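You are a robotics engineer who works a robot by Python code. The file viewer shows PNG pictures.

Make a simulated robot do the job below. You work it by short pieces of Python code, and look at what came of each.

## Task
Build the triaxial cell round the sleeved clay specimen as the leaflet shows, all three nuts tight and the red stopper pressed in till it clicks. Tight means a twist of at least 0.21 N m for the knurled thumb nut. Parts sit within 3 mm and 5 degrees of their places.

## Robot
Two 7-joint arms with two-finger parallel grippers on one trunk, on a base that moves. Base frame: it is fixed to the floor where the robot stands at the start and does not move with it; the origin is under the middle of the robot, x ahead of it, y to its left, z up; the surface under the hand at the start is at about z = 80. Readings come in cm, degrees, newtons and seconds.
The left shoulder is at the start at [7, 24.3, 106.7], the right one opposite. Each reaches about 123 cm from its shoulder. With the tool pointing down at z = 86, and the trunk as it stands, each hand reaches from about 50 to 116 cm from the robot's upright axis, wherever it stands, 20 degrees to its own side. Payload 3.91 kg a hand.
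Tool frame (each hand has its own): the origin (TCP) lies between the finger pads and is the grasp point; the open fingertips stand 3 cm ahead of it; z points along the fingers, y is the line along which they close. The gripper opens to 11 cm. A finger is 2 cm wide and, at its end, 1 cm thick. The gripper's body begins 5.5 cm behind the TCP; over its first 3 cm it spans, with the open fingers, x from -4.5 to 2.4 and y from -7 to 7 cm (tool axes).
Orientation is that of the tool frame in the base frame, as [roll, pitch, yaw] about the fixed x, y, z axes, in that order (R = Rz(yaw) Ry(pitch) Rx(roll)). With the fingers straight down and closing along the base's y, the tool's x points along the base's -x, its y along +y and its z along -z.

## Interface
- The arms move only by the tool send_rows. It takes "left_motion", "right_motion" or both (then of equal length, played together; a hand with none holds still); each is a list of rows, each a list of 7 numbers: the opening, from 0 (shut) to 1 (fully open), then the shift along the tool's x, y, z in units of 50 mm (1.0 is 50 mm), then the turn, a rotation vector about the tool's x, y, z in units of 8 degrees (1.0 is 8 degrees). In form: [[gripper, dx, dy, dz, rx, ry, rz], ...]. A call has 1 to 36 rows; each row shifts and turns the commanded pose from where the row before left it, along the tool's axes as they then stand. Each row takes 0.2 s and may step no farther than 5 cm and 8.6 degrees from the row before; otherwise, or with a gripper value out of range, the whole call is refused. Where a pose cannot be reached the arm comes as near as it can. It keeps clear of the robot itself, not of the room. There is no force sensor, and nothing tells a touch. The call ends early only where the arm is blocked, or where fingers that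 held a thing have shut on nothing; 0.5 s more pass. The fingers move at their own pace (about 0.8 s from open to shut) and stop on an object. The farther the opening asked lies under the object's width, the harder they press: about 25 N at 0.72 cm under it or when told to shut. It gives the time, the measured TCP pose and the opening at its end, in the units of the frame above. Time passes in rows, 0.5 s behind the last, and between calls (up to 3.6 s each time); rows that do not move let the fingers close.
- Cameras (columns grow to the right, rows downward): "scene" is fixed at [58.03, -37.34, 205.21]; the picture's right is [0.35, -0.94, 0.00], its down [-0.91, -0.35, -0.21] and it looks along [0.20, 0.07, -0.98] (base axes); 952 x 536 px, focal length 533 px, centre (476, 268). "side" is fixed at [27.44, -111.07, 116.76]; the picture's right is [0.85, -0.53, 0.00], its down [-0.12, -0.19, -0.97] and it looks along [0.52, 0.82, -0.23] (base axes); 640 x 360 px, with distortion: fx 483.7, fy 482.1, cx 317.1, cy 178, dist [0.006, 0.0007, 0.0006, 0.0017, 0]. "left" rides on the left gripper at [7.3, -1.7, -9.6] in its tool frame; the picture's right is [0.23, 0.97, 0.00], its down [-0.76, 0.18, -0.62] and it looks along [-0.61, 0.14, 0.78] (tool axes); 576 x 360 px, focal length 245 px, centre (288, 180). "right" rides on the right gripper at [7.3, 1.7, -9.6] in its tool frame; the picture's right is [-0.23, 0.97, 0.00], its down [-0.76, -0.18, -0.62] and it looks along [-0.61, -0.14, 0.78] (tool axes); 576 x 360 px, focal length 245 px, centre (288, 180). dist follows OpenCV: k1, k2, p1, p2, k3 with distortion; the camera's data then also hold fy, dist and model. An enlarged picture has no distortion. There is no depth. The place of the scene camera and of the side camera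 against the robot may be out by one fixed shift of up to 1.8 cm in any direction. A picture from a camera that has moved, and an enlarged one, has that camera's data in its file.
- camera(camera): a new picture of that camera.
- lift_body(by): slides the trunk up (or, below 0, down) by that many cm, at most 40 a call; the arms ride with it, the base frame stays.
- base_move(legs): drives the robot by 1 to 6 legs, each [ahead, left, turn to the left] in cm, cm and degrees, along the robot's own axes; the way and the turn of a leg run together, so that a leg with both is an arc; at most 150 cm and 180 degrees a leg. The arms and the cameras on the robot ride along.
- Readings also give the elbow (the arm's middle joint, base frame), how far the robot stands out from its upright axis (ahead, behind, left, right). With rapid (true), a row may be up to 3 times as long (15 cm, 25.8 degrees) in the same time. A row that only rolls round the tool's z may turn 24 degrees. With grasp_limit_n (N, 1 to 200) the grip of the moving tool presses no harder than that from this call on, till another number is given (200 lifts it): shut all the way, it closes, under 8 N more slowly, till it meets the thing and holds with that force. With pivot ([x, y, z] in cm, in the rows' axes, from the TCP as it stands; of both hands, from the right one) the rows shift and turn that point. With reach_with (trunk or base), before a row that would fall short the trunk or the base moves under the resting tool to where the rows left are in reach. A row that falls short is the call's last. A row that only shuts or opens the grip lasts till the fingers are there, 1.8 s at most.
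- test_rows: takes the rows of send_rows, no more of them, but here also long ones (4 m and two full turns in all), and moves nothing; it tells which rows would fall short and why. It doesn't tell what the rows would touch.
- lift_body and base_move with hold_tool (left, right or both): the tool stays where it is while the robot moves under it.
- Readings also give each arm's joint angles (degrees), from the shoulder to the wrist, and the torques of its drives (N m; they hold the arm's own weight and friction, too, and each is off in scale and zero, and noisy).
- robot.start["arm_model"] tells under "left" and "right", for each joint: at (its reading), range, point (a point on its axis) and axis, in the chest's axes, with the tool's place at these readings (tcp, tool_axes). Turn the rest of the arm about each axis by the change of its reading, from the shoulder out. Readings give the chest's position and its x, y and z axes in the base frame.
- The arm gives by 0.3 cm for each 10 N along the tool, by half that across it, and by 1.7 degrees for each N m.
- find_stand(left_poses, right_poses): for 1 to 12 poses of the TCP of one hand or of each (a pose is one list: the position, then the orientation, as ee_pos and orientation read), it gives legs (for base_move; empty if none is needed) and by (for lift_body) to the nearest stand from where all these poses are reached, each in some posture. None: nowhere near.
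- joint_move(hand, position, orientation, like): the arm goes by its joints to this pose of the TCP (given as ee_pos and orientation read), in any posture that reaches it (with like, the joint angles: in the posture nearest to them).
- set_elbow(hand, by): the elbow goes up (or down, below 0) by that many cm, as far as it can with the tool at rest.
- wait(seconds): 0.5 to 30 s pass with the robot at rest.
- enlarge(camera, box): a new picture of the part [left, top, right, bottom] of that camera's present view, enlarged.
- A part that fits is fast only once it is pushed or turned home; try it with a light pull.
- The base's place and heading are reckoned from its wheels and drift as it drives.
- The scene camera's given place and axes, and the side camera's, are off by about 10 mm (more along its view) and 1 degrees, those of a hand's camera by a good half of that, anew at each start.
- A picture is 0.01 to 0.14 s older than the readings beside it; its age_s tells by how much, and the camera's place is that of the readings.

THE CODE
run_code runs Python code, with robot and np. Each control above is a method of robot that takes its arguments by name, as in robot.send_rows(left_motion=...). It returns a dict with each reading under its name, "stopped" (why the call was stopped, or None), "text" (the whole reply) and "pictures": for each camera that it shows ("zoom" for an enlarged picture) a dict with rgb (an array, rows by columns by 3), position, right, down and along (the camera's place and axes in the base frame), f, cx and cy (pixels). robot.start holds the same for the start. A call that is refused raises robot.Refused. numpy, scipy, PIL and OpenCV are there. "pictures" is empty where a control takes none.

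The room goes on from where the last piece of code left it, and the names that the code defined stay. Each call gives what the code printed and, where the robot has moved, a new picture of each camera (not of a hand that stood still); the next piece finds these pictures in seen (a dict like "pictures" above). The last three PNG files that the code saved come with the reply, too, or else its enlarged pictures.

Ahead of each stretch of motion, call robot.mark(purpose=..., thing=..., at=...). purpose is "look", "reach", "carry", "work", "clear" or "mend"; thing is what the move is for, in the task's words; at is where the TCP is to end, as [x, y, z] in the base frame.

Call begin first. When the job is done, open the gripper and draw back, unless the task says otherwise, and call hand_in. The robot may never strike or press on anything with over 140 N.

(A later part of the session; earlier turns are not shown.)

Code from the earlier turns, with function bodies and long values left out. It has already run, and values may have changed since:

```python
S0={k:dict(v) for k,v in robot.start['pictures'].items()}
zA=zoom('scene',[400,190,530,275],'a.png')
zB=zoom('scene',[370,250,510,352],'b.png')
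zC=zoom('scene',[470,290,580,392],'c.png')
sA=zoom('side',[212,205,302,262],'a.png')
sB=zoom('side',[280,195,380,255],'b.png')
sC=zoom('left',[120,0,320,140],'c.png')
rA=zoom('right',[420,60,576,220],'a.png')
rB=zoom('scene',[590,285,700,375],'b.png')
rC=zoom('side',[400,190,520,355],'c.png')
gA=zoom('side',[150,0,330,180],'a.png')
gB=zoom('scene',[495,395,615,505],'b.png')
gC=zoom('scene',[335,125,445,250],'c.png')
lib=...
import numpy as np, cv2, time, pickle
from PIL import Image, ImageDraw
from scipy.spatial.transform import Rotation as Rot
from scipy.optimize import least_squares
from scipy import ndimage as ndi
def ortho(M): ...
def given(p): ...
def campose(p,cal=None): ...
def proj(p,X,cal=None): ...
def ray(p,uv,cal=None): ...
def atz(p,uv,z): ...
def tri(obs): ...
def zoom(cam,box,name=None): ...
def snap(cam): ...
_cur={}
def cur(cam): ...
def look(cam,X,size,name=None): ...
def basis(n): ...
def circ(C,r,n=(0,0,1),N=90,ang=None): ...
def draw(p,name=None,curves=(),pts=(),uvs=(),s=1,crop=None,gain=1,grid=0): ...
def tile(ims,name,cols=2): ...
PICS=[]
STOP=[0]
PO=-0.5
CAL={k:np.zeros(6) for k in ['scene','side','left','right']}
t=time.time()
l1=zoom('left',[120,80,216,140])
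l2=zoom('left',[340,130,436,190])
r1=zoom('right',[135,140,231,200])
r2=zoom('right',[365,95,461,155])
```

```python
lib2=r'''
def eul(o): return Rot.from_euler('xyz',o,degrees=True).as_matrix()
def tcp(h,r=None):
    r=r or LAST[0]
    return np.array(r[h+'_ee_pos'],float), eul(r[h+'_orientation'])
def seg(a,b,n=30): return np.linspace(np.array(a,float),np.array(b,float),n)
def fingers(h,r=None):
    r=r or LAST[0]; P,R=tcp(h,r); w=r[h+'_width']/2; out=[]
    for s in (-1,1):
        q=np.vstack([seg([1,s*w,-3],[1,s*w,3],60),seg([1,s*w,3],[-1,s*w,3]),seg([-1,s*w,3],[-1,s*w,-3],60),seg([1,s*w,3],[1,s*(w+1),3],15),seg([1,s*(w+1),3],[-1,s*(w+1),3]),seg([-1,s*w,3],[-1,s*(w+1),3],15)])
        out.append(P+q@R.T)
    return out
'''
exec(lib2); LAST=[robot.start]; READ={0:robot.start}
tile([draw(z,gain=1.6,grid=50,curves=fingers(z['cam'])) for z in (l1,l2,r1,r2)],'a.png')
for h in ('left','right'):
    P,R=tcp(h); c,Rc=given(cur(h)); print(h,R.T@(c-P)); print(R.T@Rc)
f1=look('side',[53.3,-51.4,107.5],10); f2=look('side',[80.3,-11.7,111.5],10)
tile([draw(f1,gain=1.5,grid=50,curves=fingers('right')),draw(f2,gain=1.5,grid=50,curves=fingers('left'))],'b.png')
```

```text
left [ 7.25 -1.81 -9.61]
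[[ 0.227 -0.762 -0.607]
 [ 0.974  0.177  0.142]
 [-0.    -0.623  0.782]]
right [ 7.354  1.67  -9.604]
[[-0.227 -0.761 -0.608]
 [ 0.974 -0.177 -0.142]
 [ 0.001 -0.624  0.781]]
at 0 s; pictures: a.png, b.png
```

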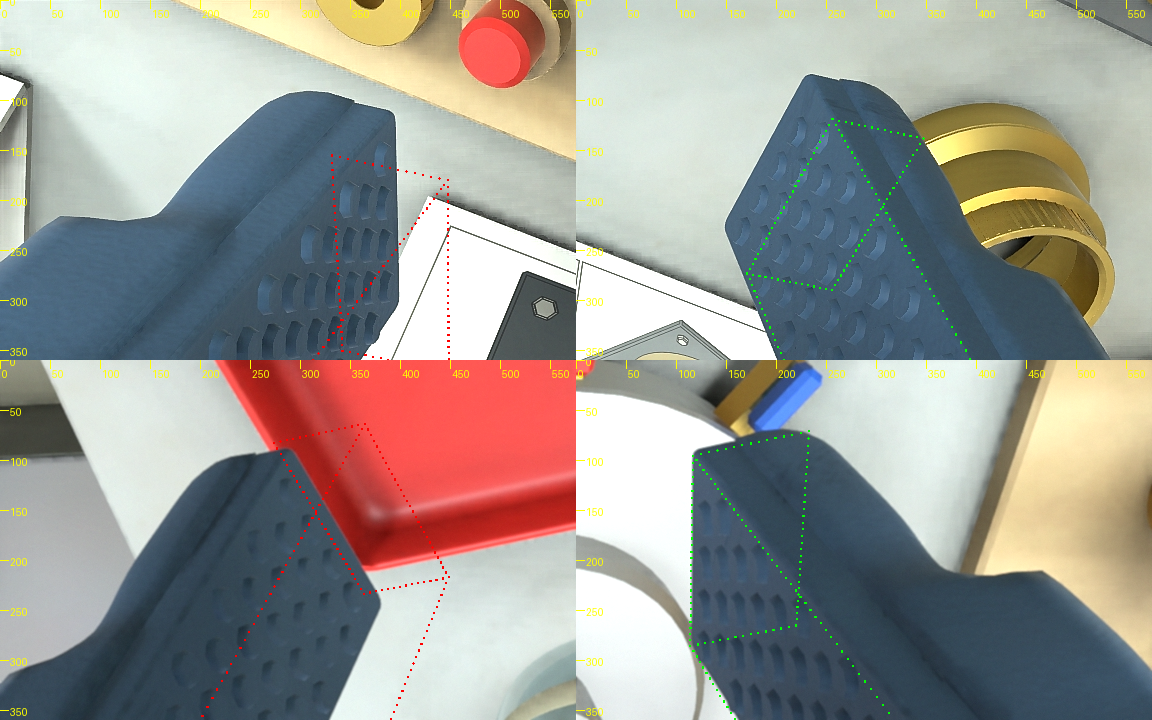

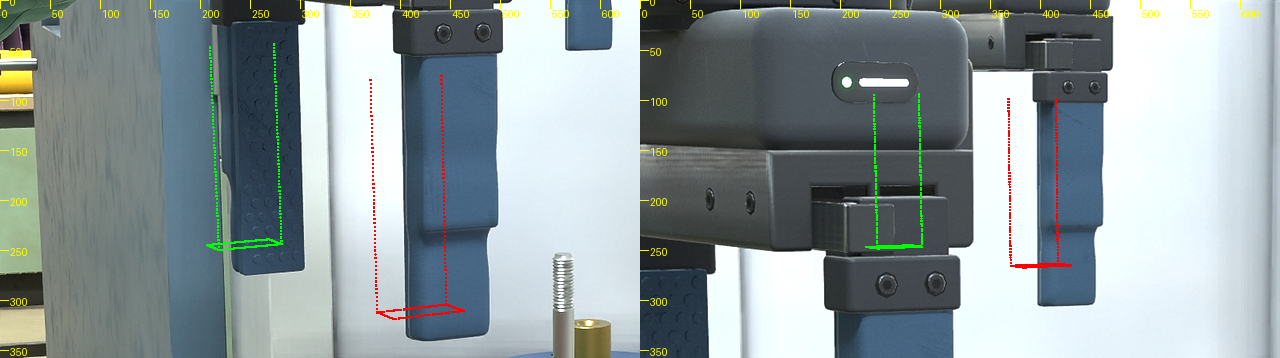

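```python
lib3=r'''
CAMS=['scene','side','left','right']
def conic_res(p,C,r,n,uv,cal=None,dp=None):
    c,R=campose(p,cal)
    a,b,n=basis(n)
    K=np.array([[p['f'],0,p['cx']+PO],[0,p['f'],p['cy']+PO],[0,0,1]])
    H=K@R.T@np.stack([a*r,b*r,np.asarray(C)-c],1); Hi=np.linalg.inv(H)
    q=np.c_[uv,np.ones(len(uv))]@Hi.T
    xy=q[:,:2]/q[:,2:]; rho=np.linalg.norm(xy,axis=1); e=xy/rho[:,None]
    g=(e@Hi[:2,:2]-rho[:,None]*Hi[2,:2])/q[:,2:]
    return (rho-1)/np.linalg.norm(g,axis=1)
def edges_on(p,uv0,nrm,search=6,minc=4,pol=0,sig=1.0):
    img=p['rgb'].astype(np.float32)
    H,W=img.shape[:2]; s=np.arange(-search-3,search+3.01,.25); out=[]
    tang=np.stack([-nrm[:,1],nrm[:,0]],1)
    for u,n,t in zip(uv0,nrm,tang):
        q=u+s[:,None,None]*n+np.array([-1.5,-.5,.5,1.5])[None,:,None]*t
        if q[...,0].min()<0 or q[...,1].min()<0 or q[...,0].max()>W-1 or q[...,1].max()>H-1: continue
        pr=cv2.remap(img,q[...,0].astype(np.float32),q[...,1].astype(np.float32),cv2.INTER_LINEAR).mean(1)
        g=ndi.gaussian_filter1d(pr,sig*4,axis=0,order=1)*4
        m=np.linalg.norm(g,axis=1) if pol==0 else np.maximum(pol*g.sum(1)/1.732,0)
        mm=m[12:-12]*(1-.3*(s[12:-12]/search)**2); k=int(np.argmax(mm))+12
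        while 0<k<len(m)-1 and max(m[k-1],m[k+1])>m[k]: k+= 1 if m[k+1]>m[k-1] else -1
        if k<=10 or k>=len(m)-11 or m[k]<minc: continue
        d=.5*(m[k-1]-m[k+1])/(m[k-1]-2*m[k]+m[k+1]-1e-9)
        out.append(u+(s[k]+d*.25)*n)
    return np.array(out).reshape(-1,2)
def cedges(p,C,r,n=(0,0,1),ang=None,search=6,N=90,**k):
    uv=proj(p,circ(C,r,n,N,ang)); t=np.arange(N)*360/N if ang is None else np.array(ang,float)
    tg=proj(p,circ(C,r,n,N,t+.1))-uv; tg/=np.linalg.norm(tg,axis=1,keepdims=True)
    nr=np.stack([tg[:,1],-tg[:,0]],1); o=proj(p,circ(C,r*1.01,n,N,ang))-uv
    nr*=np.sign((nr*o).sum(1))[:,None]
    return edges_on(p,uv,nr,search,**k)
def cfit(p,C,r,n=(0,0,1),ang=None,search=(8,4,2.5),fixr=False,tol=1.0,**k):
    """fit one circle in one picture (height held); gives centre, radius, inlier edge points"""
    C=np.array(C,float); a,b,n=basis(n); rng=np.random.default_rng(0)
    for s in search:
        uv=cedges(p,C,r,n,ang,s,**k)
        if len(uv)<8: return C,r,uv[:0]
        c,d=ray(p,uv); X=c+d*(((C-c)@n)/(d@n))[:,None]; xy=np.stack([(X-C)@a,(X-C)@b],1); best=(-1,None)
        for it in range(150):
            i=rng.choice(len(xy),3,replace=False); A=np.c_[2*xy[i],np.ones(3)]
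            try: q=np.linalg.solve(A,(xy[i]**2).sum(1))
            except Exception: continue
            rr=np.sqrt(max(q[2]+q[0]**2+q[1]**2,1e-9))
            if abs(rr/r-1)>(.03 if fixr else .2): continue
            sc=np.maximum(0,1-(conic_res(p,C+q[0]*a+q[1]*b,rr,n,uv)/tol)**2).sum()
            if sc>best[0]: best=(sc,[q[0],q[1],rr])
        x=np.array(best[1] if best[1] is not None else [0,0,r])
        F=lambda x,u:conic_res(p,C+x[0]*a+x[1]*b,r if fixr else x[2],n,u)
        inl=np.abs(conic_res(p,C+x[0]*a+x[1]*b,x[2],n,uv))<tol*1.3
        if inl.sum()<6: return C,r,uv[:0]
        x=least_squares(F,x,args=(uv[inl],),loss='soft_l1',f_scale=.5).x
        inl=np.abs(F(x,uv))<tol
        C=C+x[0]*a+x[1]*b; r=r if fixr else x[2]
    return C,r,uv[inl]
'''
exec(lib3)
for k,v in S0.items(): v['cam']=k; v['stop']=0; v['id']=len(PICS); PICS.append(v)
PT={
'stop':[(zA,(510,232)),(sB,(386,130)),(sC,(243,226))],
'nut3':[(zA,(595,282)),(sB,(431,188)),(sC,(187.5,202))],
'stA':[(zA,(707.5,354)),(sB,(490,251)),(sC,(106,161))],
'cap':[(zA,(305.5,261)),(sB,(214,108)),(sC,(362,191))],
'nut2':[(zB,(331,293)),(sA,(233,164)),(rA,(498,90))],
'ped1':[(zA,(261,340)),(sB,(140,157)),(sC,(387,131)),(rA,(441,264))],
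'bNR':[(zB,(539,526)),(rA,(293,27))],
'bNL':[(zB,(139,273)),(sA,(84,153))],
'bFR':[(zA,(815,333)),(sB,(597,283)),(sC,(59,186))],
'rod1':[(zC,(339,175)),(gA,(424,299))],
'rod2':[(zC,(622,379)),(gA,(464,323))],
'rod3':[(zC,(632,60)),(gA,(552,303))],
'ped':[(zC,(481,247)),(rA,(87,231))],
'spec':[(zB,(487,306)),(rA,(470,194))],
'tab':[(gB,(839,395)),(S0['right'],(112,69))],
}
# finger corners: (pic, hand, side, xsign, uv)
FC=[(l1,'left',-1,1,(395,110)),(l1,'left',-1,-1,(399,302)),(l2,'left',1,1,(232,73)),(l2,'left',1,-1,(148,228)),
(r1,'right',-1,1,(292,88)),(r1,'right',-1,-1,(382,243)),(r2,'right',1,1,(117,90)),(r2,'right',1,-1,(116,285)),
(f1,'right',-1,1,(407,336)),(f1,'right',1,1,(241,275)),(f1,'right',1,-1,(305,270)),(f2,'left',-1,1,(399,305))]
names=list(PT)
def res(x):
    cal={k:x[6*i:6*i+6] for i,k in enumerate(CAMS)}; g=x[24:27]; X=x[27:].reshape(-1,3); out=[]
    for nme,Xi in zip(names,X):
        for p,uv in PT[nme]: out+=list((proj(p,Xi,cal)-uv)/2)
    for p,h,s,xs,uv in FC:
        P,R=tcp(h,READ[p['stop']]); w=READ[p['stop']][h+'_width']/2
        out+=list((proj(p,P+R@np.array([xs*(1+g[0]),s*(w+g[1]),3+g[2]]),cal)-uv)/3)
    for k in CAMS:
        sr,st=(np.radians(1),1.5) if k in('scene','side') else (np.radians(.6),.6)
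        out+=list(cal[k][:3]/sr)+list(cal[k][3:]/st)
    out+=list(g/[.05,.15,.08])
    return np.array(out)
x0=np.r_[np.zeros(27),np.concatenate([tri(PT[n])[0] for n in names])]
sol=least_squares(res,x0); x=sol.x
cov=np.linalg.inv(sol.jac.T@sol.jac); sd=np.sqrt(np.diag(cov))
for i,k in enumerate(CAMS): CAL[k]=x[6*i:6*i+6].copy(); print(k,np.degrees(CAL[k][:3]),CAL[k][3:],'sd',np.degrees(sd[6*i:6*i+3]),sd[6*i+3:6*i+6])
print(x[24:27],sd[24:27]); 
for n,X,s in zip(names,x[27:].reshape(-1,3),sd[27:].reshape(-1,3)): print(n,X,s)
print(np.round(sol.fun,1))
```

```text
scene [-0.768 -0.405 -0.324] [-0.383  0.482  1.272] sd [0.445 0.436 0.239] [0.911 0.938 0.562]
side [ 1.019 -0.165 -0.429] [-0.578  0.351  0.546] sd [0.169 0.156 0.345] [0.226 0.238 0.554]
left [-0.312  0.089 -0.592] [0.353 0.472 0.089] sd [0.385 0.405 0.156] [0.121 0.112 0.189]
right [ 0.543 -0.071  0.561] [ 0.361 -0.073  0.753] sd [0.312 0.268 0.134] [0.08  0.095 0.175]
[-0.028  0.087 -0.012] [0.016 0.07  0.079]
stop [ 88.671 -22.941  84.06 ] [0.21  0.185 0.236]
nut3 [ 88.367 -26.449  82.771] [0.213 0.187 0.241]
stA [ 87.491 -31.317  81.893] [0.215 0.191 0.244]
cap [ 84.988 -16.29   83.843] [0.202 0.186 0.236]
nut2 [ 66.859 -17.234  82.731] [0.178 0.198 0.231]
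ped1 [ 81.981 -15.57   82.084] [0.199 0.188 0.242]
bNR [ 60.797 -29.212  80.507] [0.188 0.195 0.374]
bNL [64.675 -8.659 81.064] [0.199 0.232 0.274]
bFR [ 89.839 -34.664  81.259] [0.229 0.199 0.258]
rod1 [ 68.096 -37.079 103.065] [0.175 0.242 0.209]
rod2 [ 64.95  -48.974 103.088] [0.176 0.243 0.19 ]
rod3 [ 75.791 -45.5   103.261] [0.197 0.246 0.22 ]
ped [ 69.171 -43.683  86.069] [0.2   0.163 0.367]
spec [ 67.88  -24.637  91.308] [0.174 0.198 0.252]
tab [ 49.414 -75.821  79.356] [0.254 0.595 1.099]
[-0.1  0.1 -0.4  0.2 -0.5  0.8  0.1 -0.1  0.1 -0.1  0.2 -0.4  0.5  0.2 -0.2 -0.2  0.5  0.1  0.3  0.1 -0.1 -0.1  0.4  0.1  0.5 -0.4 -0.1 -0.   0.2 -0.7  0.3
 -0.2 -0.2  0.  -0.1  0.1  0.3 -0.4 -0.1  0.1 -0.1  0.1 -0.2  0.2  0.2 -0.  -0.9 -0.1  0.8  0.  -0.4 -0.5  0.1 -0.  -0.2  0.   0.  -0.  -0.1  0.   0.2 -0.1
 -0.6  0.1  0.1 -0.   0.1 -0.1 -1.   0.5 -0.7  1.   0.  -0.1 -0.1 -0.1 -0.   0.  -0.1  0.3 -0.   0.   0.2 -0.5 -0.3 -0.2  0.4 -0.1 -0.1 -0.1  0.1  0.4 -0.1
  0.5  0.6 -0.2 -0.4 -0.3  0.1 -0.  -0.8 -0.4 -0.3 -0.3  0.3  0.8  1.  -0.2 -0.4 -0.4  0.2  0.4 -0.5  0.1 -1.   0.6  0.8  0.1  0.9 -0.1  0.9  0.6 -0.1  1.3
 -0.6  0.6 -0.2]
at 0 s; pictures: none, as the robot has not moved
```

```python
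lib4=r'''
def _mount(s):
    al=np.array([-7.305,-s*1.7025,9.6]); 
    right=np.array([-s*0.2268,0.9739,0]); along=np.array([-0.6072,-s*0.1414,0.7818]); 
    R=ortho(np.stack([right,np.cross(along,right),along],1))
    return np.array([7.305,s*1.7025,-9.6]),R
MOUNT={'left':_mount(-1),'right':_mount(1)}
def rv(v):
    v=np.asarray(v,float); return cv2.Rodrigues(v)[0]
class Rec(dict):
    used=None
    def __getitem__(s,k):
        if s.used is not None: s.used.add(k)
        return dict.__getitem__(s,k)
    def v(s,k,suf='xyz'): return np.array([s[k+'.'+c] for c in suf])
def par(k,v,sd=None,reset=True):
    if reset or k not in P: P[k]=float(v); PRI[k]=(float(v),sd if sd else 30.)
def parv(k,v,sd=None,suf='xyz',reset=True):
    for i,c in enumerate(suf): par(k+'.'+c,v[i],sd if np.ndim(sd)==0 else sd[i],reset)
def tcp_cam(p):
    c,R=given(p); m,M=MOUNT[p['cam']]; Rt=R@M.T; return c-Rt@m,Rt
def toolpose(h,stop):
    k='%s@%d'%(h,stop)
    if k not in T0:
        ps=[p for p in PICS if p['cam']==h and p['stop']==stop]
        T0[k]=tcp_cam(ps[0]) if ps else tcp(h,READ[stop])
        parv(k,[0,0,0],TSD[0]); parv(k,[0,0,0],TSD[1],'abc')
    c,R=T0[k]
    return c+P.v(k), rv(np.radians(P.v(k,'abc')))@R
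def campose(p,cal=None):
    k=p['cam']
    if k in MOUNT:
        t,Rt=toolpose(k,p['stop']); m,M=MOUNT[k]; c=t+Rt@m; R=Rt@M
    else:
        c,R=given(p); e=EPOCH(p['stop'])
        if e:
            Q=rv([0,0,np.radians(P['ep%d.c'%e])]); o=np.array([70.,-40,0]); c=o+Q@(c-o)+[P['ep%d.x'%e],P['ep%d.y'%e],0]; R=Q@R
    return c+R@P.v(k), R@rv(np.radians(P.v(k,'abc')))
def obsres(o):
    t=o['t']
    if t=='eq': return np.atleast_1d(o['f']())/o['s']
    p=o['p']; f=o['f']; g=(F[f] if isinstance(f,str) else f)()
    if t=='pt': return (proj(p,g)-o['uv']).ravel()/o['s']
    uv=o['uv']
    if t=='circ': r=conic_res(p,g[0],g[1],g[2],uv)
    elif t in('cyl','line'):
        c,d=ray(p,uv); n=np.asarray(g[2],float); m=np.cross(d,n); m/=np.linalg.norm(m,axis=1,keepdims=True)
        dist=m@(np.asarray(g[0])-c); rng_=np.cross(np.asarray(g[0])-c,n)@m.T/np.linalg.norm(np.cross(d,n),axis=1)
        r=((np.abs(dist)-g[1]) if t=='cyl' else dist)*p['f']/np.abs(rng_)
    return r/o['s']*np.sqrt(o.get('n',6)/len(uv))
def add(t,p,f,uv=None,s=None,tag=None,**k):
    o=dict(t=t,p=p,f=f,uv=None if uv is None else np.array(uv,float),s=s or {'pt':2.,'circ':.6,'cyl':.6,'line':.6}[t],tag=tag or (f if isinstance(f,str) else ''),**k)
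    if t in('circ','cyl','line') and len(uv)<6: print('too few',o['tag']); return
    obsres(o); P.used=set(); obsres(o); o['keys']=sorted(P.used); P.used=None; OBS.append(o); return o
def solve(it=4,only=None,obs=None,verbose=True):
    obs=OBS if obs is None else obs
    keys=sorted({k for o in obs for k in o['keys'] if only is None or any(k.startswith(q) for q in only)}); ix={k:i for i,k in enumerate(keys)}
    obs=[o for o in obs if any(k in ix for k in o['keys'])]
    for _ in range(it):
        H=np.diag([1/PRI[k][1]**2 for k in keys]); g=np.array([(P[k]-PRI[k][0])/PRI[k][1]**2 for k in keys])
        for o in obs:
            r=obsres(o); ks=[k for k in o['keys'] if k in ix]; J=np.zeros((len(r),len(ks)))
            for j,k in enumerate(ks):
                v=P[k]; P[k]=v+1e-4; J[:,j]=(obsres(o)-r)/1e-4; P[k]=v
            dof=len(r) if o['t'] in('pt','eq') else o.get('n',6); e=np.sqrt((r@r)/dof); o['e']=e; w=1/max(1,e/1.5)**1.5
            i=[ix[k] for k in ks]; H[np.ix_(i,i)]+=w*J.T@J; g[i]+=w*J.T@r
        d=-np.linalg.solve(H,g)
        for k in keys: P[k]=P[k]+d[ix[k]]
        if np.abs(d).max()<1e-3: break
    C=np.linalg.inv(H); COV[:]=[C,ix]
    for k in keys: SD[k]=np.sqrt(C[ix[k],ix[k]])
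    if verbose: print('obs',len(obs),'rms',round(np.sqrt(np.mean([o['e']**2 for o in obs])),2),'bad',[(o['tag'],o['p']['cam'] if o['p'] else '',o['p']['id'] if o['p'] else '',round(o['e'],1)) for o in obs if o['e']>1.8])
def show(*pre):
    for q in pre: print(' '.join('%s=%.3f(%.3f)'%(k,P[k],SD.get(k,-1)) for k in P if k.startswith(q)))
UP=np.array([0,0,1.])
def nrm(k):
    n=np.array([P[k+'.nx'],P[k+'.ny'],1.]); return n/np.linalg.norm(n)
def toolpt(h,stop,q):
    t,R=toolpose(h,stop); return t+R@np.asarray(q,float)
def cyledges(p,C,r,n,h0,h1,search=5,N=25,sides=(-1,1),tol=1.,**k):
    c,R=campose(p); n=np.asarray(n,float); v=c-C; v=v-n*(v@n); D=np.linalg.norm(v); v/=D; w=np.cross(n,v); out=[]
    for s in sides:
        e=r*(v*r/D+s*w*np.sqrt(1-(r/D)**2)); X=seg(C+e+n*h0,C+e+n*h1,N); uv=proj(p,X); t=uv[-1]-uv[0]; t/=np.linalg.norm(t); nr=np.array([t[1],-t[0]])
        nr*=np.sign(nr@(proj(p,X[0]+e*.1)-uv[0]))
        q=edges_on(p,uv,np.tile(nr,(N,1)),search,**k)
        if len(q)<4: continue
        a=(q-uv[0])@t; b=(q-uv[0])@nr; best=None
        for i in range(len(q)):
            for j in range(i+2,len(q)):
                sl=(b[j]-b[i])/(a[j]-a[i])
                if abs(sl)>.1: continue
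                rr=np.abs(b-b[i]-sl*(a-a[i])); sc=np.maximum(0,1-(rr/tol)**2).sum()
                if best is None or sc>best[0]: best=(sc,rr<tol)
        if best is not None and best[1].sum()>=4: out.append(q[best[1]])
    return np.vstack(out) if out else np.zeros((0,2))
'''
exec(lib4)
P=Rec(); PRI={}; SD={}; OBS=[]; F={}; T0={}; TSD=[.04,.06]; COV=[None,None]
def EPOCH(stop): return 0
for k in CAMS:
    sr,st=(1,1.5) if k in('scene','side') else (.6,.6)
    parv(k,[0,0,0],st); parv(k,[0,0,0],sr,'abc')
    for c,v in zip('abcxyz',np.r_[np.degrees(CAL[k][:3]),CAL[k][3:]]): P[k+'.'+c]=v
for n,X in zip(names,x[27:].reshape(-1,3)):
    parv('p_'+n,X); F['p_'+n]=(lambda n=n:P.v('p_'+n))
    for p,uv in PT[n]: add('pt',p,'p_'+n,uv)
par('fg.x',1,.05);par('fg.y',0,.15);par('fg.z',3,.06)
def fcorner(p,h,s,xs,uv,sig=3):
    st=p['stop']; k='w_%s@%d'%(h,st); par(k,READ[st][h+'_width'],.03,reset=False)
    add('pt',p,(lambda:toolpt(h,st,[xs*P['fg.x'],s*(P[k]/2+P['fg.y']),P['fg.z']])),uv,sig,tag='finger')
for p,h,s,xs,uv in FC: fcorner(p,h,s,xs,uv)
for a,b in [('bNR','bNL'),('bNR','bFR'),('rod1','rod2'),('rod1','rod3'),('nut2','nut3')]:
    add('eq',None,(lambda a=a,b=b:P['p_'+a+'.z']-P['p_'+b+'.z']),s=.02)
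solve(); show(*[c+'.' for c in CAMS],'fg',*['p_'+n+'.' for n in names])
B=P.v('p_ped')
b_sc=look('scene',B+[0,0,4],21); b_si=look('side',B+[0,0,-2.5],11); b_st=look('side',B+[0,0,13],11); b_r=look('right',B+[0,0,-2],17)
tile([draw(z,grid=50) for z in (b_si,b_st,b_r)],'a.png'); draw(b_sc,'b.png',grid=50)
```

```text
obs 55 rms 0.38 bad []
scene.x=-0.193(0.887) scene.y=0.533(0.928) scene.z=0.897(0.534) scene.a=-0.793(0.434) scene.b=-0.440(0.414) scene.c=-0.377(0.232)
side.x=-0.540(0.229) side.y=0.353(0.225) side.z=-0.010(0.520) side.a=0.955(0.166) side.b=-0.149(0.152) side.c=-0.220(0.151)
left.x=0.202(0.106) left.y=0.546(0.098) left.z=0.060(0.187) left.a=-0.130(0.346) left.b=0.216(0.353) left.c=-0.541(0.141)
right.x=0.346(0.076) right.y=-0.079(0.085) right.z=0.678(0.172) right.a=0.571(0.293) right.b=-0.204(0.253) right.c=0.525(0.134)
fg.x=0.974(0.016) fg.y=0.109(0.070) fg.z=2.995(0.059)
p_stop.x=88.673(0.198) p_stop.y=-23.048(0.174) p_stop.z=83.898(0.218)
p_nut3.x=88.356(0.202) p_nut3.y=-26.575(0.172) p_nut3.z=82.636(0.207)
p_stA.x=87.487(0.204) p_stA.y=-31.456(0.174) p_stA.z=81.715(0.219)
p_cap.x=84.968(0.182) p_cap.y=-16.376(0.181) p_cap.z=83.704(0.225)
p_nut2.x=66.764(0.135) p_nut2.y=-17.325(0.196) p_nut2.z=82.638(0.207)
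p_ped1.x=81.942(0.174) p_ped1.y=-15.653(0.183) p_ped1.z=81.959(0.233)
p_bNR.x=60.632(0.149) p_bNR.y=-29.467(0.162) p_bNR.z=81.026(0.217)
p_bNL.x=64.545(0.148) p_bNL.y=-8.759(0.236) p_bNL.z=81.025(0.217)
p_bFR.x=89.858(0.221) p_bFR.y=-34.810(0.179) p_bFR.z=81.028(0.217)
p_rod1.x=68.021(0.172) p_rod1.y=-37.271(0.231) p_rod1.z=103.113(0.136)
p_rod2.x=64.876(0.176) p_rod2.y=-49.207(0.224) p_rod2.z=103.113(0.136)
p_rod3.x=75.781(0.198) p_rod3.y=-45.720(0.230) p_rod3.z=103.114(0.136)
p_ped.x=69.073(0.190) p_ped.y=-43.854(0.148) p_ped.z=86.160(0.363)
p_spec.x=67.774(0.154) p_spec.y=-24.787(0.191) p_spec.z=91.360(0.245)
p_tab.x=49.291(0.255) p_tab.y=-76.237(0.571) p_tab.z=79.019(1.091)
at 0 s; pictures: a.png, b.png
```

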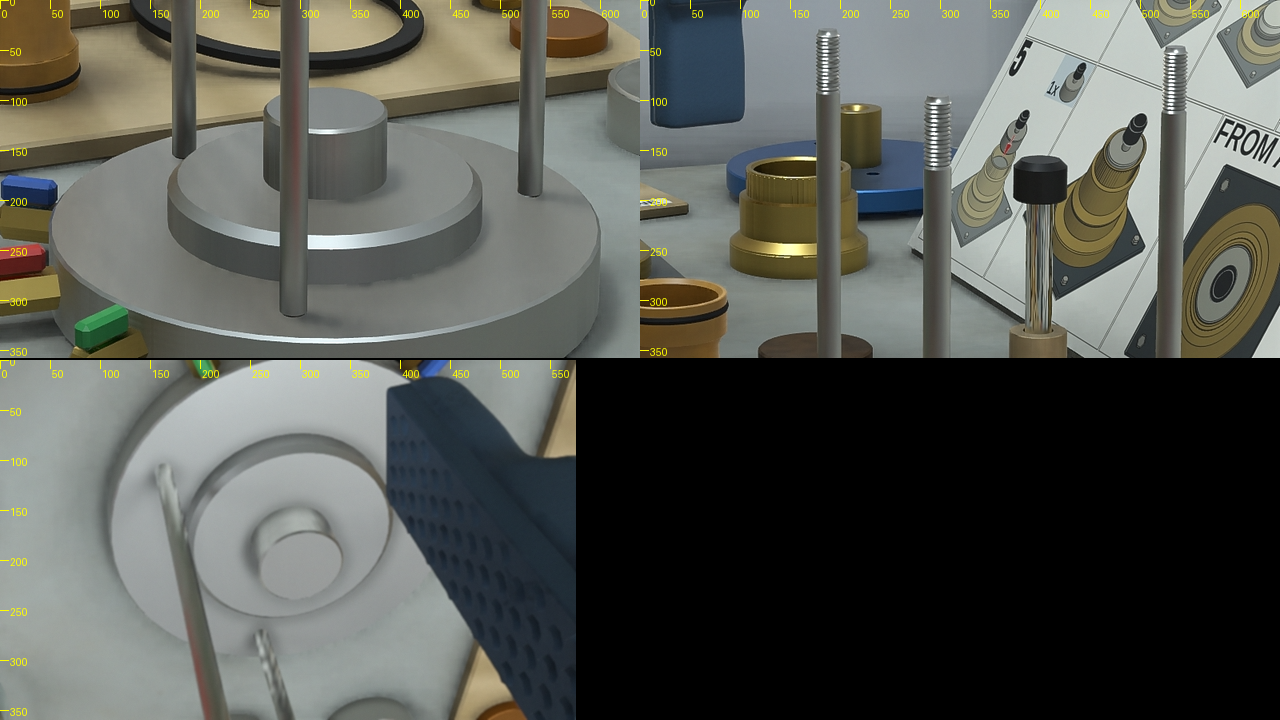

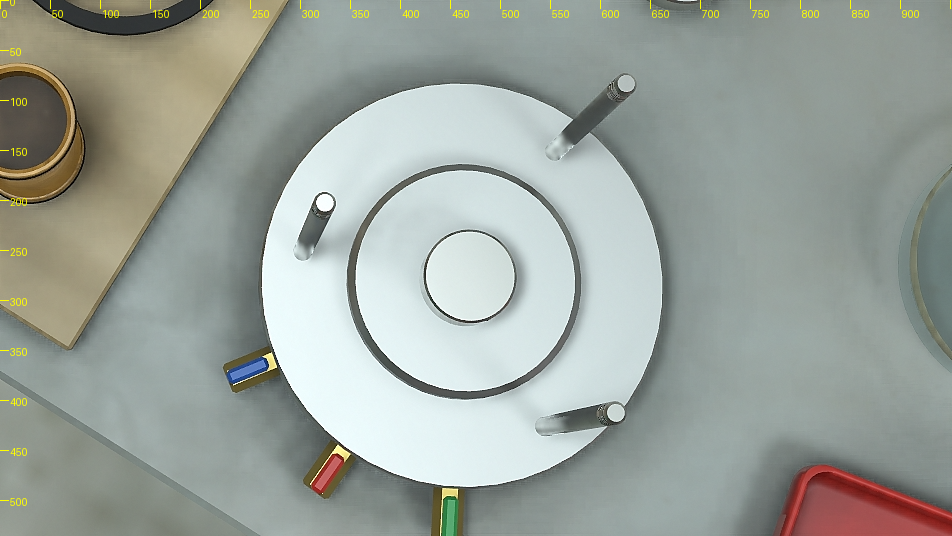

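```python
for k,v in dict(x=69.1,y=-43.85,z1=82.5,r1=8.4,z2=84.0,r2=4.6,R2=4.85,z3=86.1,r3=1.8,R3=1.9,Rr=6.7,th=-15,z4=103.1,rr=.38,rt=.3).items(): par('B.'+k,v)
Bc=lambda z:np.array([P['B.x'],P['B.y'],z])
def rodc(i,z):
    a=np.radians(P['B.th']+120*i); return Bc(z)+P['B.Rr']*np.array([np.cos(a),np.sin(a),0])
F['b1']=lambda:(Bc(P['B.z1']),P['B.r1'],UP)
F['b2']=lambda:(Bc(P['B.z2']),P['B.r2'],UP)
F['b2f']=lambda:(Bc(P['B.z1']),P['B.R2'],UP)
F['b3']=lambda:(Bc(P['B.z3']),P['B.r3'],UP)
F['b3f']=lambda:(Bc(P['B.z2']),P['B.R3'],UP)
for i in range(3):
    F['rt%d'%i]=lambda i=i:rodc(i,P['B.z4'])
    F['rtc%d'%i]=lambda i=i:(rodc(i,P['B.z4']),P['B.rt'],UP)
    F['rf%d'%i]=lambda i=i:rodc(i,P['B.z1'])
    F['rod%d'%i]=lambda i=i:(rodc(i,P['B.z1']+8),P['B.rr'],UP)
for n,uv in [('rod3',(555,151)),('rod1',(302.5,252)),('rod2',(543,426))]:
    q=atz(b_sc,uv,82.5)-Bc(82.5); print(n,np.hypot(*q[:2]),np.degrees(np.arctan2(q[1],q[0])))
T=[atz(b_sc,uv,103.1) for uv in [(626,83),(324,202),(616,413)]]
print([np.linalg.norm(T[i]-T[(i+1)%3]) for i in range(3)])
T=[atz(b_sc,uv,82.5) for uv in [(555,151),(302.5,252),(543,426)]]
print([np.linalg.norm(T[i]-T[(i+1)%3]) for i in range(3)])
```

```text
rod3 6.802415612748553 -14.944347525878136
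rod1 6.810794476127273 100.70415843231554
rod2 6.779541241829507 -130.26417239333813
[np.float64(11.48752105440314), np.float64(12.384022596187725), np.float64(11.495544639206928)]
[np.float64(11.5224758215223), np.float64(12.268060887292261), np.float64(11.475235646274502)]
at 0 s; pictures: none, as the robot has not moved
```

```python
par('B.a1',115,1.5);par('B.a2',-115,1.5); P['B.Rr']=6.8
def rodc(i,z):
    a=np.radians(P['B.th']+(0 if i==0 else P['B.a%d'%i])); return Bc(z)+P['B.Rr']*np.array([np.cos(a),np.sin(a),0])
add('eq',None,lambda:P['B.a1']+P['B.a2'],s=.02)
OBS[:]=[o for o in OBS if not any(k.startswith('p_rod') or k.startswith('p_ped.') for k in o['keys'])]
for i,uv in enumerate([(626,83),(324,202),(616,413)]):
    C,r,e=cfit(b_sc,atz(b_sc,uv,P['B.z4']),.3,search=(3,2),N=40,pol=-1); print(r,len(e),proj(b_sc,C)); add('circ',b_sc,'rtc%d'%i,e)
for i,uv in enumerate([(1176-640,47.5),(827.5-640,31),(938-640,97.5)]): add('pt',b_st,'rt%d'%i,uv,1.5)
E={}
def fitadd(p,f,C=None,r=None,s=None,**k):
    g=F[f](); C_,r_,e=cfit(p,g[0] if C is None else C,g[1] if r is None else r,g[2],**k); E.setdefault(p['id'],[]).append(e)
    print(f,p['cam'],'d',C_-g[0],'r %.3f (%.3f) n %d'%(r_,g[1],len(e))); return add('circ',p,f,e,s)
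fitadd(b_sc,'b1',pol=-1);fitadd(b_sc,'b2',pol=-1);fitadd(b_sc,'b3',pol=-1,search=(4,2))
fitadd(b_r,'b3',C=atz(b_r,(301,205),P['B.z3']),search=(4,2)); fitadd(b_r,'b2',pol=-1,search=(5,3,2)); fitadd(b_r,'b1',pol=-1,ang=np.arange(150,290,2))
add('pt',b_si,lambda:Bc(P['B.z3']),(325.5,108),1.5);add('pt',b_si,'rf0',(530,193),1.5);add('pt',b_si,'rf1',(184,155),1.5);add('pt',b_si,'rf2',(293,312),1.5)
solve(); show('B.',*[c+'.' for c in CAMS])
def basecurves(): return [circ(*F[k]()) for k in ('b1','b2','b2f','b3','b3f')]+[circ(rodc(i,z),P['B.rr'],N=16) for i in range(3) for z in (P['B.z1'],P['B.z4'])]
tile([draw(z,curves=basecurves(),uvs=E.get(z['id'],[])) for z in (b_si,b_st,b_r)],'a.png'); draw(b_sc,'b.png',curves=basecurves(),uvs=E[b_sc['id']],crop=(220,50,700,510),s=2)
```

```text
0.29788062990988406 40 [625.73   83.125]
0.2994144155508982 40 [324.404 202.39 ]
0.30022373714784545 40 [615.428 412.419]
b1 scene d [-0.024  0.03   0.   ] r 8.393 (8.400) n 88
b2 scene d [-0.022  0.023  0.   ] r 4.544 (4.600) n 90
b3 scene d [-0.  0.  0.] r 1.798 (1.800) n 90
b3 right d [0.109 0.043 0.   ] r 1.789 (1.800) n 84
b2 right d [0.03  0.027 0.   ] r 4.529 (4.600) n 87
b1 right d [ 0.07  -0.014  0.   ] r 8.343 (8.400) n 52
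obs 62 rms 0.39 bad []
B.x=69.291(0.093) B.y=-43.805(0.077) B.z1=82.461(0.158) B.r1=8.395(0.039) B.z2=83.865(0.158) B.r2=4.548(0.022) B.R2=4.850(-1.000) B.z3=86.061(0.145) B.r3=1.796(0.011) B.R3=1.900(-1.000) B.Rr=6.807(0.032) B.th=-14.620(0.151) B.z4=103.020(0.089) B.rr=0.380(-1.000) B.rt=0.299(0.005) B.a1=115.011(0.107) B.a2=-115.011(0.107)
scene.x=-1.261(0.114) scene.y=0.831(0.161) scene.z=1.050(0.434) scene.a=-0.588(0.041) scene.b=0.062(0.048) scene.c=-0.626(0.140)
side.x=-0.616(0.193) side.y=0.327(0.185) side.z=0.095(0.379) side.a=0.974(0.130) side.b=-0.081(0.130) side.c=-0.414(0.080)
left.x=0.203(0.099) left.y=0.475(0.086) left.z=0.156(0.146) left.a=-0.345(0.317) left.b=0.210(0.334) left.c=-0.597(0.134)
right.x=0.323(0.056) right.y=-0.123(0.057) right.z=0.777(0.125) right.a=0.447(0.147) right.b=-0.132(0.188) right.c=0.562(0.118)
at 0 s; pictures: a.png, b.png
```

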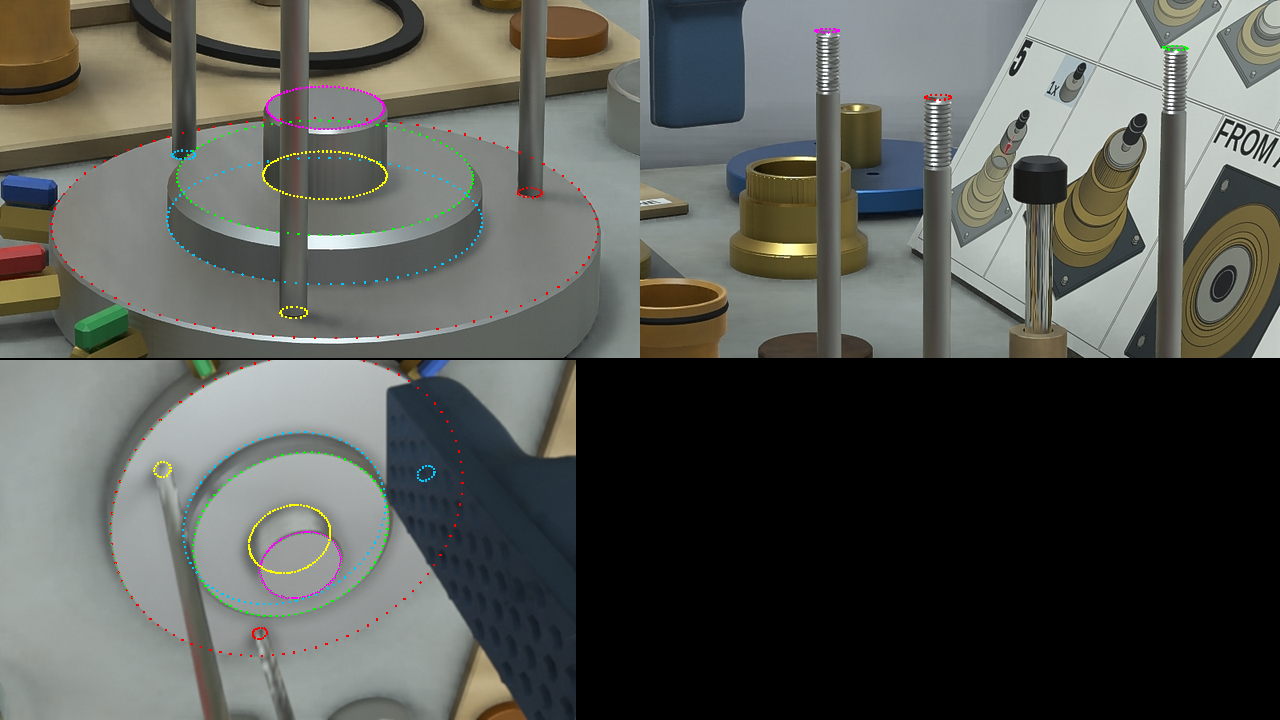

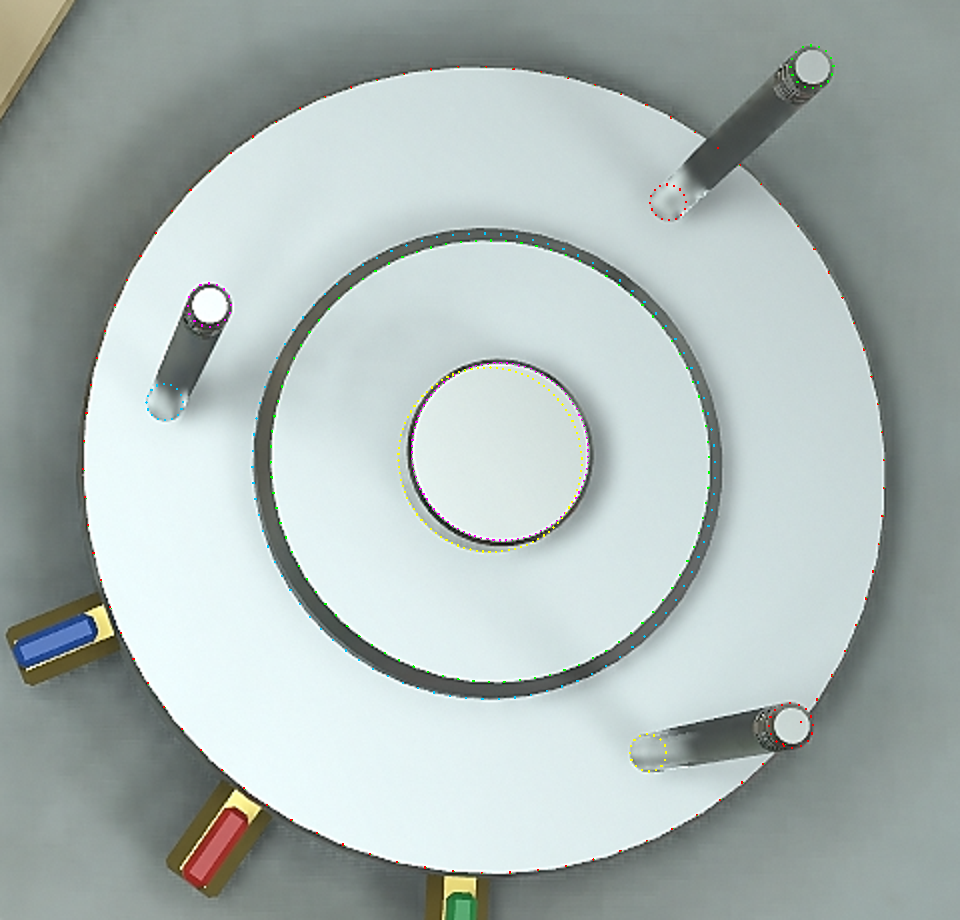

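```python
for k,v in dict(r1=8.4,r2=4.55,r3=1.8,Rr=6.8,rt=.3).items(): PRI['B.'+k]=(v,.012)
PRI['B.a1']=(115,.02); P['B.rr']=.4; PRI['B.rr']=(.4,.02)
solve()
o_sc=look('scene',[78,-23,82],21); o_si=look('side',[78,-24,82],8); o_l=look('left',[82,-23,82],14); o_l2=look('left',[76.5,-13,82],9); o_r=look('right',[74,-22,82],14)
draw(o_sc,'a.png',grid=50); tile([draw(z,grid=50,gain=1.3) for z in (o_si,o_l,o_l2,o_r)],'b.png')
draw(o_si,'c.png',grid=50,gain=2,s=2)
```

```text
obs 62 rms 0.39 bad []
at 0 s; pictures: a.png, b.png, c.png
```

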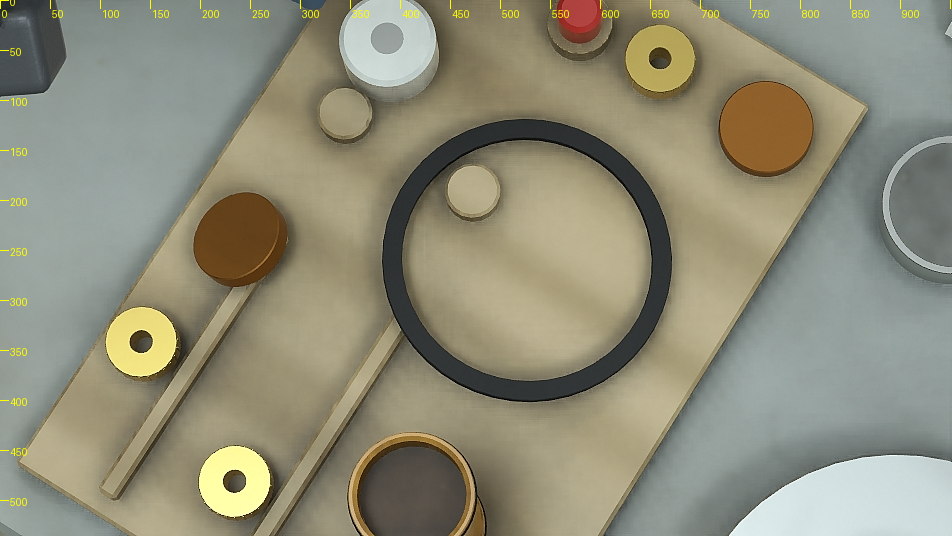

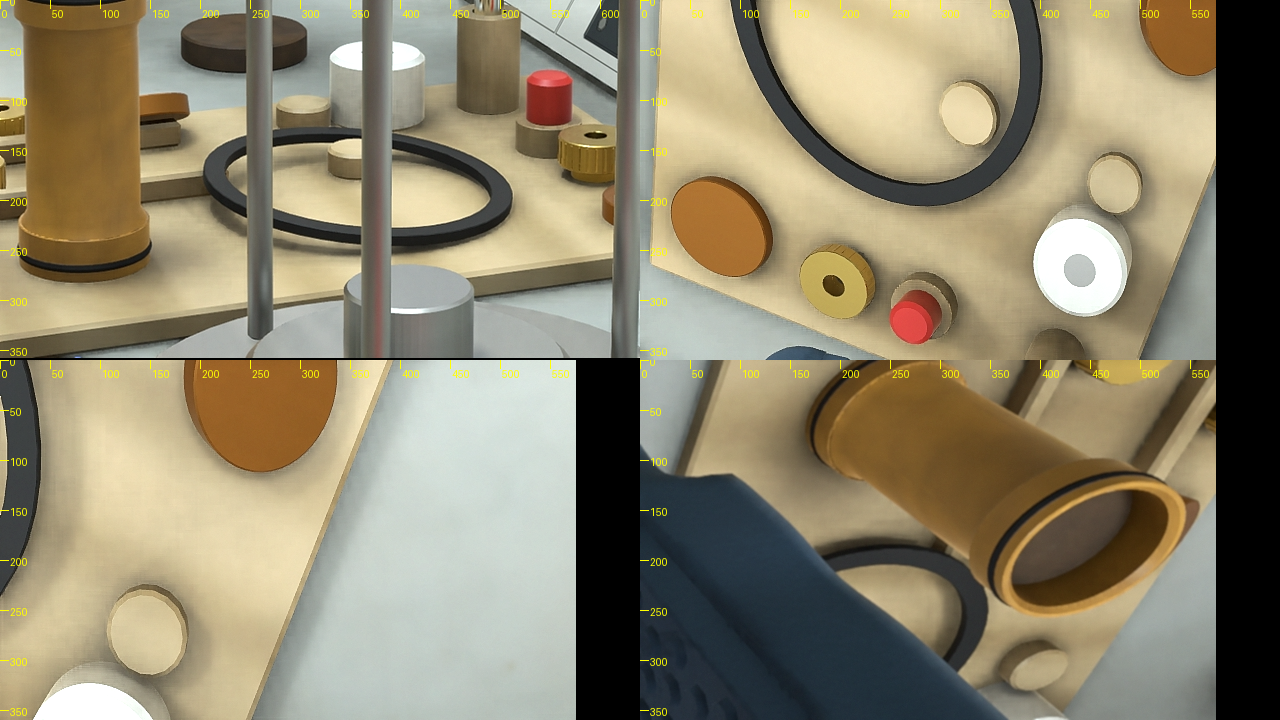

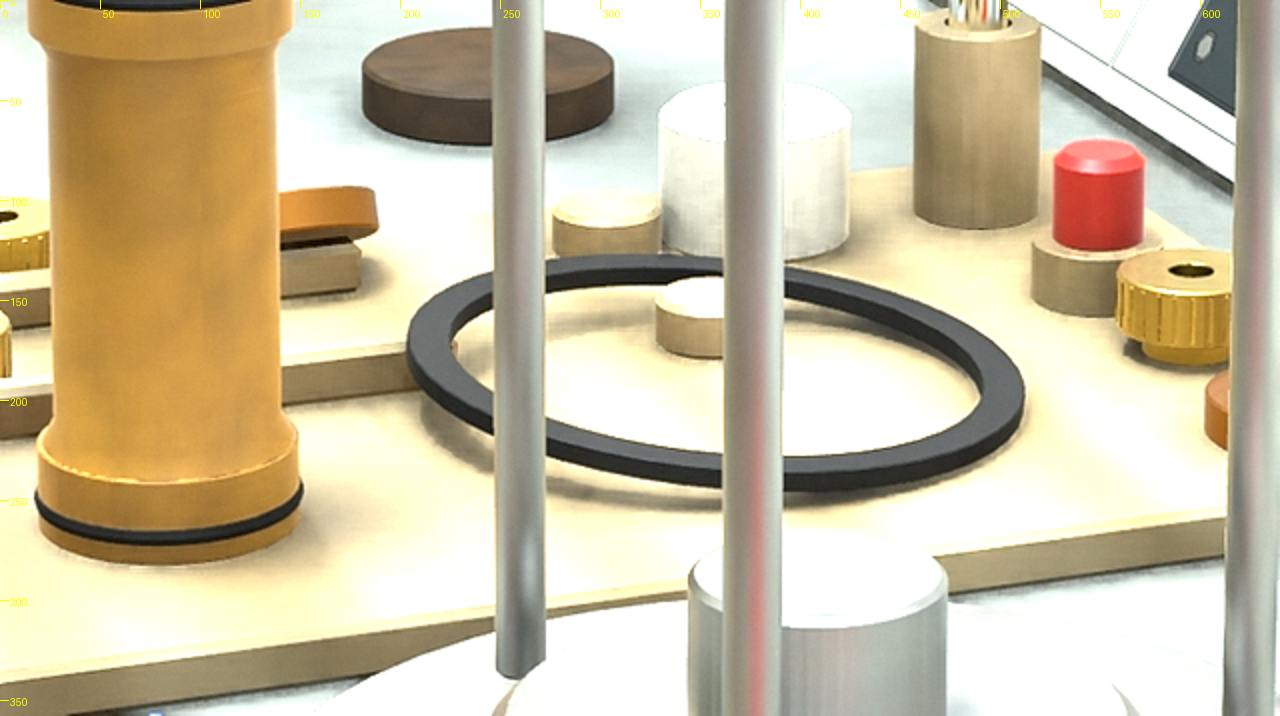

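```python
lib5=r'''
def facing(p,C,r,n,front=True,N=120,margin=.0):
    t=np.arange(N)*360/N; X=circ(C,r,n,ang=t); c,_=campose(p); v=c-X; v/=np.linalg.norm(v,axis=1,keepdims=True); d=((X-C)/r*v).sum(1)
    return t[d>margin] if front else t[d<-margin]
def edgeadd(p,f,side=None,search=4,ang=None,tol=1.5,s=None,n=4,N=120,**k):
    """edges near the present model, outliers dropped by a smooth fit"""
    g=(F[f] if isinstance(f,str) else f)(); a=ang if ang is not None else (None if side is None else facing(p,*g,front=(side=='front'),N=N))
    if a is not None and len(a)<6: return
    e=cedges(p,*g,ang=a,search=search,N=N,**k)
    if len(e)<8: return
    r=conic_res(p,*g,e); q=e-e.mean(0); A=np.c_[np.ones(len(e)),q/(q.std(0)+1e-6)]; rng=np.random.default_rng(0); best=(-1,None)
    for _ in range(100):
        i=rng.choice(len(e),3,replace=False); x=np.linalg.lstsq(A[i],r[i],rcond=1e-2)[0]; d=np.abs(r-A@x); sc=np.maximum(0,1-(d/tol)**2).sum()
        if sc>best[0]: best=(sc,d<tol)
    e=e[best[1]]
    return add('circ',p,f,e,s,n=n)
def drop(*tags,p=None): OBS[:]=[o for o in OBS if not (any(o['tag'].startswith(t) for t in tags) and (p is None or any(o['p'] is q for q in p)))]
def obsuv(p): return [o['uv'] for o in OBS if o['p'] is p]
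def body(k,X,n=(0,0),tilt=True):
    parv(k,X); par(k+'.nx',n[0],1 if tilt else 1e-4); par(k+'.ny',n[1],1 if tilt else 1e-4)
def val(v): return P[v] if isinstance(v,str) else (v() if callable(v) else v)
def bcirc(k,name,depth,r): F[k+name]=lambda:(P.v(k)-nrm(k)*val(depth),val(r),nrm(k))
def ringfeat(k):
    bcirc(k,'_to',0,'O.ro');bcirc(k,'_ti',0,'O.ri');bcirc(k,'_bo','O.t','O.ro');bcirc(k,'_bi','O.t','O.ri')
def ringobs(p,k,search,**kw):
    edgeadd(p,k+'_to','back',search,pol=1,minc=12,**kw);edgeadd(p,k+'_bo','front',search,pol=1,minc=12,**kw);edgeadd(p,k+'_ti','front',search,pol=-1,minc=12,**kw);edgeadd(p,k+'_bi','back',search,pol=-1,minc=12,**kw)
def fc(*pre): return [circ(*F[k]()) for k in F if any(k.startswith(q) for q in pre)]
'''
exec(lib5)
par('O.ro',5.72);par('O.ri',5.0);par('O.t',.45)
body('ring',atz(o_sc,(527,260),81.9),(.075,-.03)); ringfeat('ring')
for s in (6,4,2.5):
    drop('ring')
    for p in (o_sc,o_si,o_l,o_r): ringobs(p,'ring',s)
    solve(only=['ring','O.'])
solve(); show('ring','O.')
draw(o_sc,'a.png',curves=fc('ring'),uvs=obsuv(o_sc)); tile([draw(z,gain=1.3,curves=fc('ring'),uvs=obsuv(z)) for z in (o_si,o_l,o_r)],'b.png')
```

```text
obs 16 rms 3.48 bad [('ring_bi', 'side', 31, np.float64(8.2)), ('ring_bi', 'left', 32, np.float64(2.0)), ('ring_to', 'right', 34, np.float64(2.1)), ('ring_bo', 'right', 34, np.float64(10.0)), ('ring_bi', 'right', 34, np.float64(1.8))]
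obs 16 rms 1.12 bad []
obs 16 rms 1.12 bad []
obs 78 rms 0.45 bad []
ring.x=79.245(0.078) ring.y=-24.585(0.062) ring.z=81.947(0.119) ring.nx=0.072(0.002) ring.ny=-0.062(0.003)
O.ro=5.684(0.010) O.ri=4.922(0.009) O.t=0.360(0.015)
at 0 s; pictures: a.png, b.png
```

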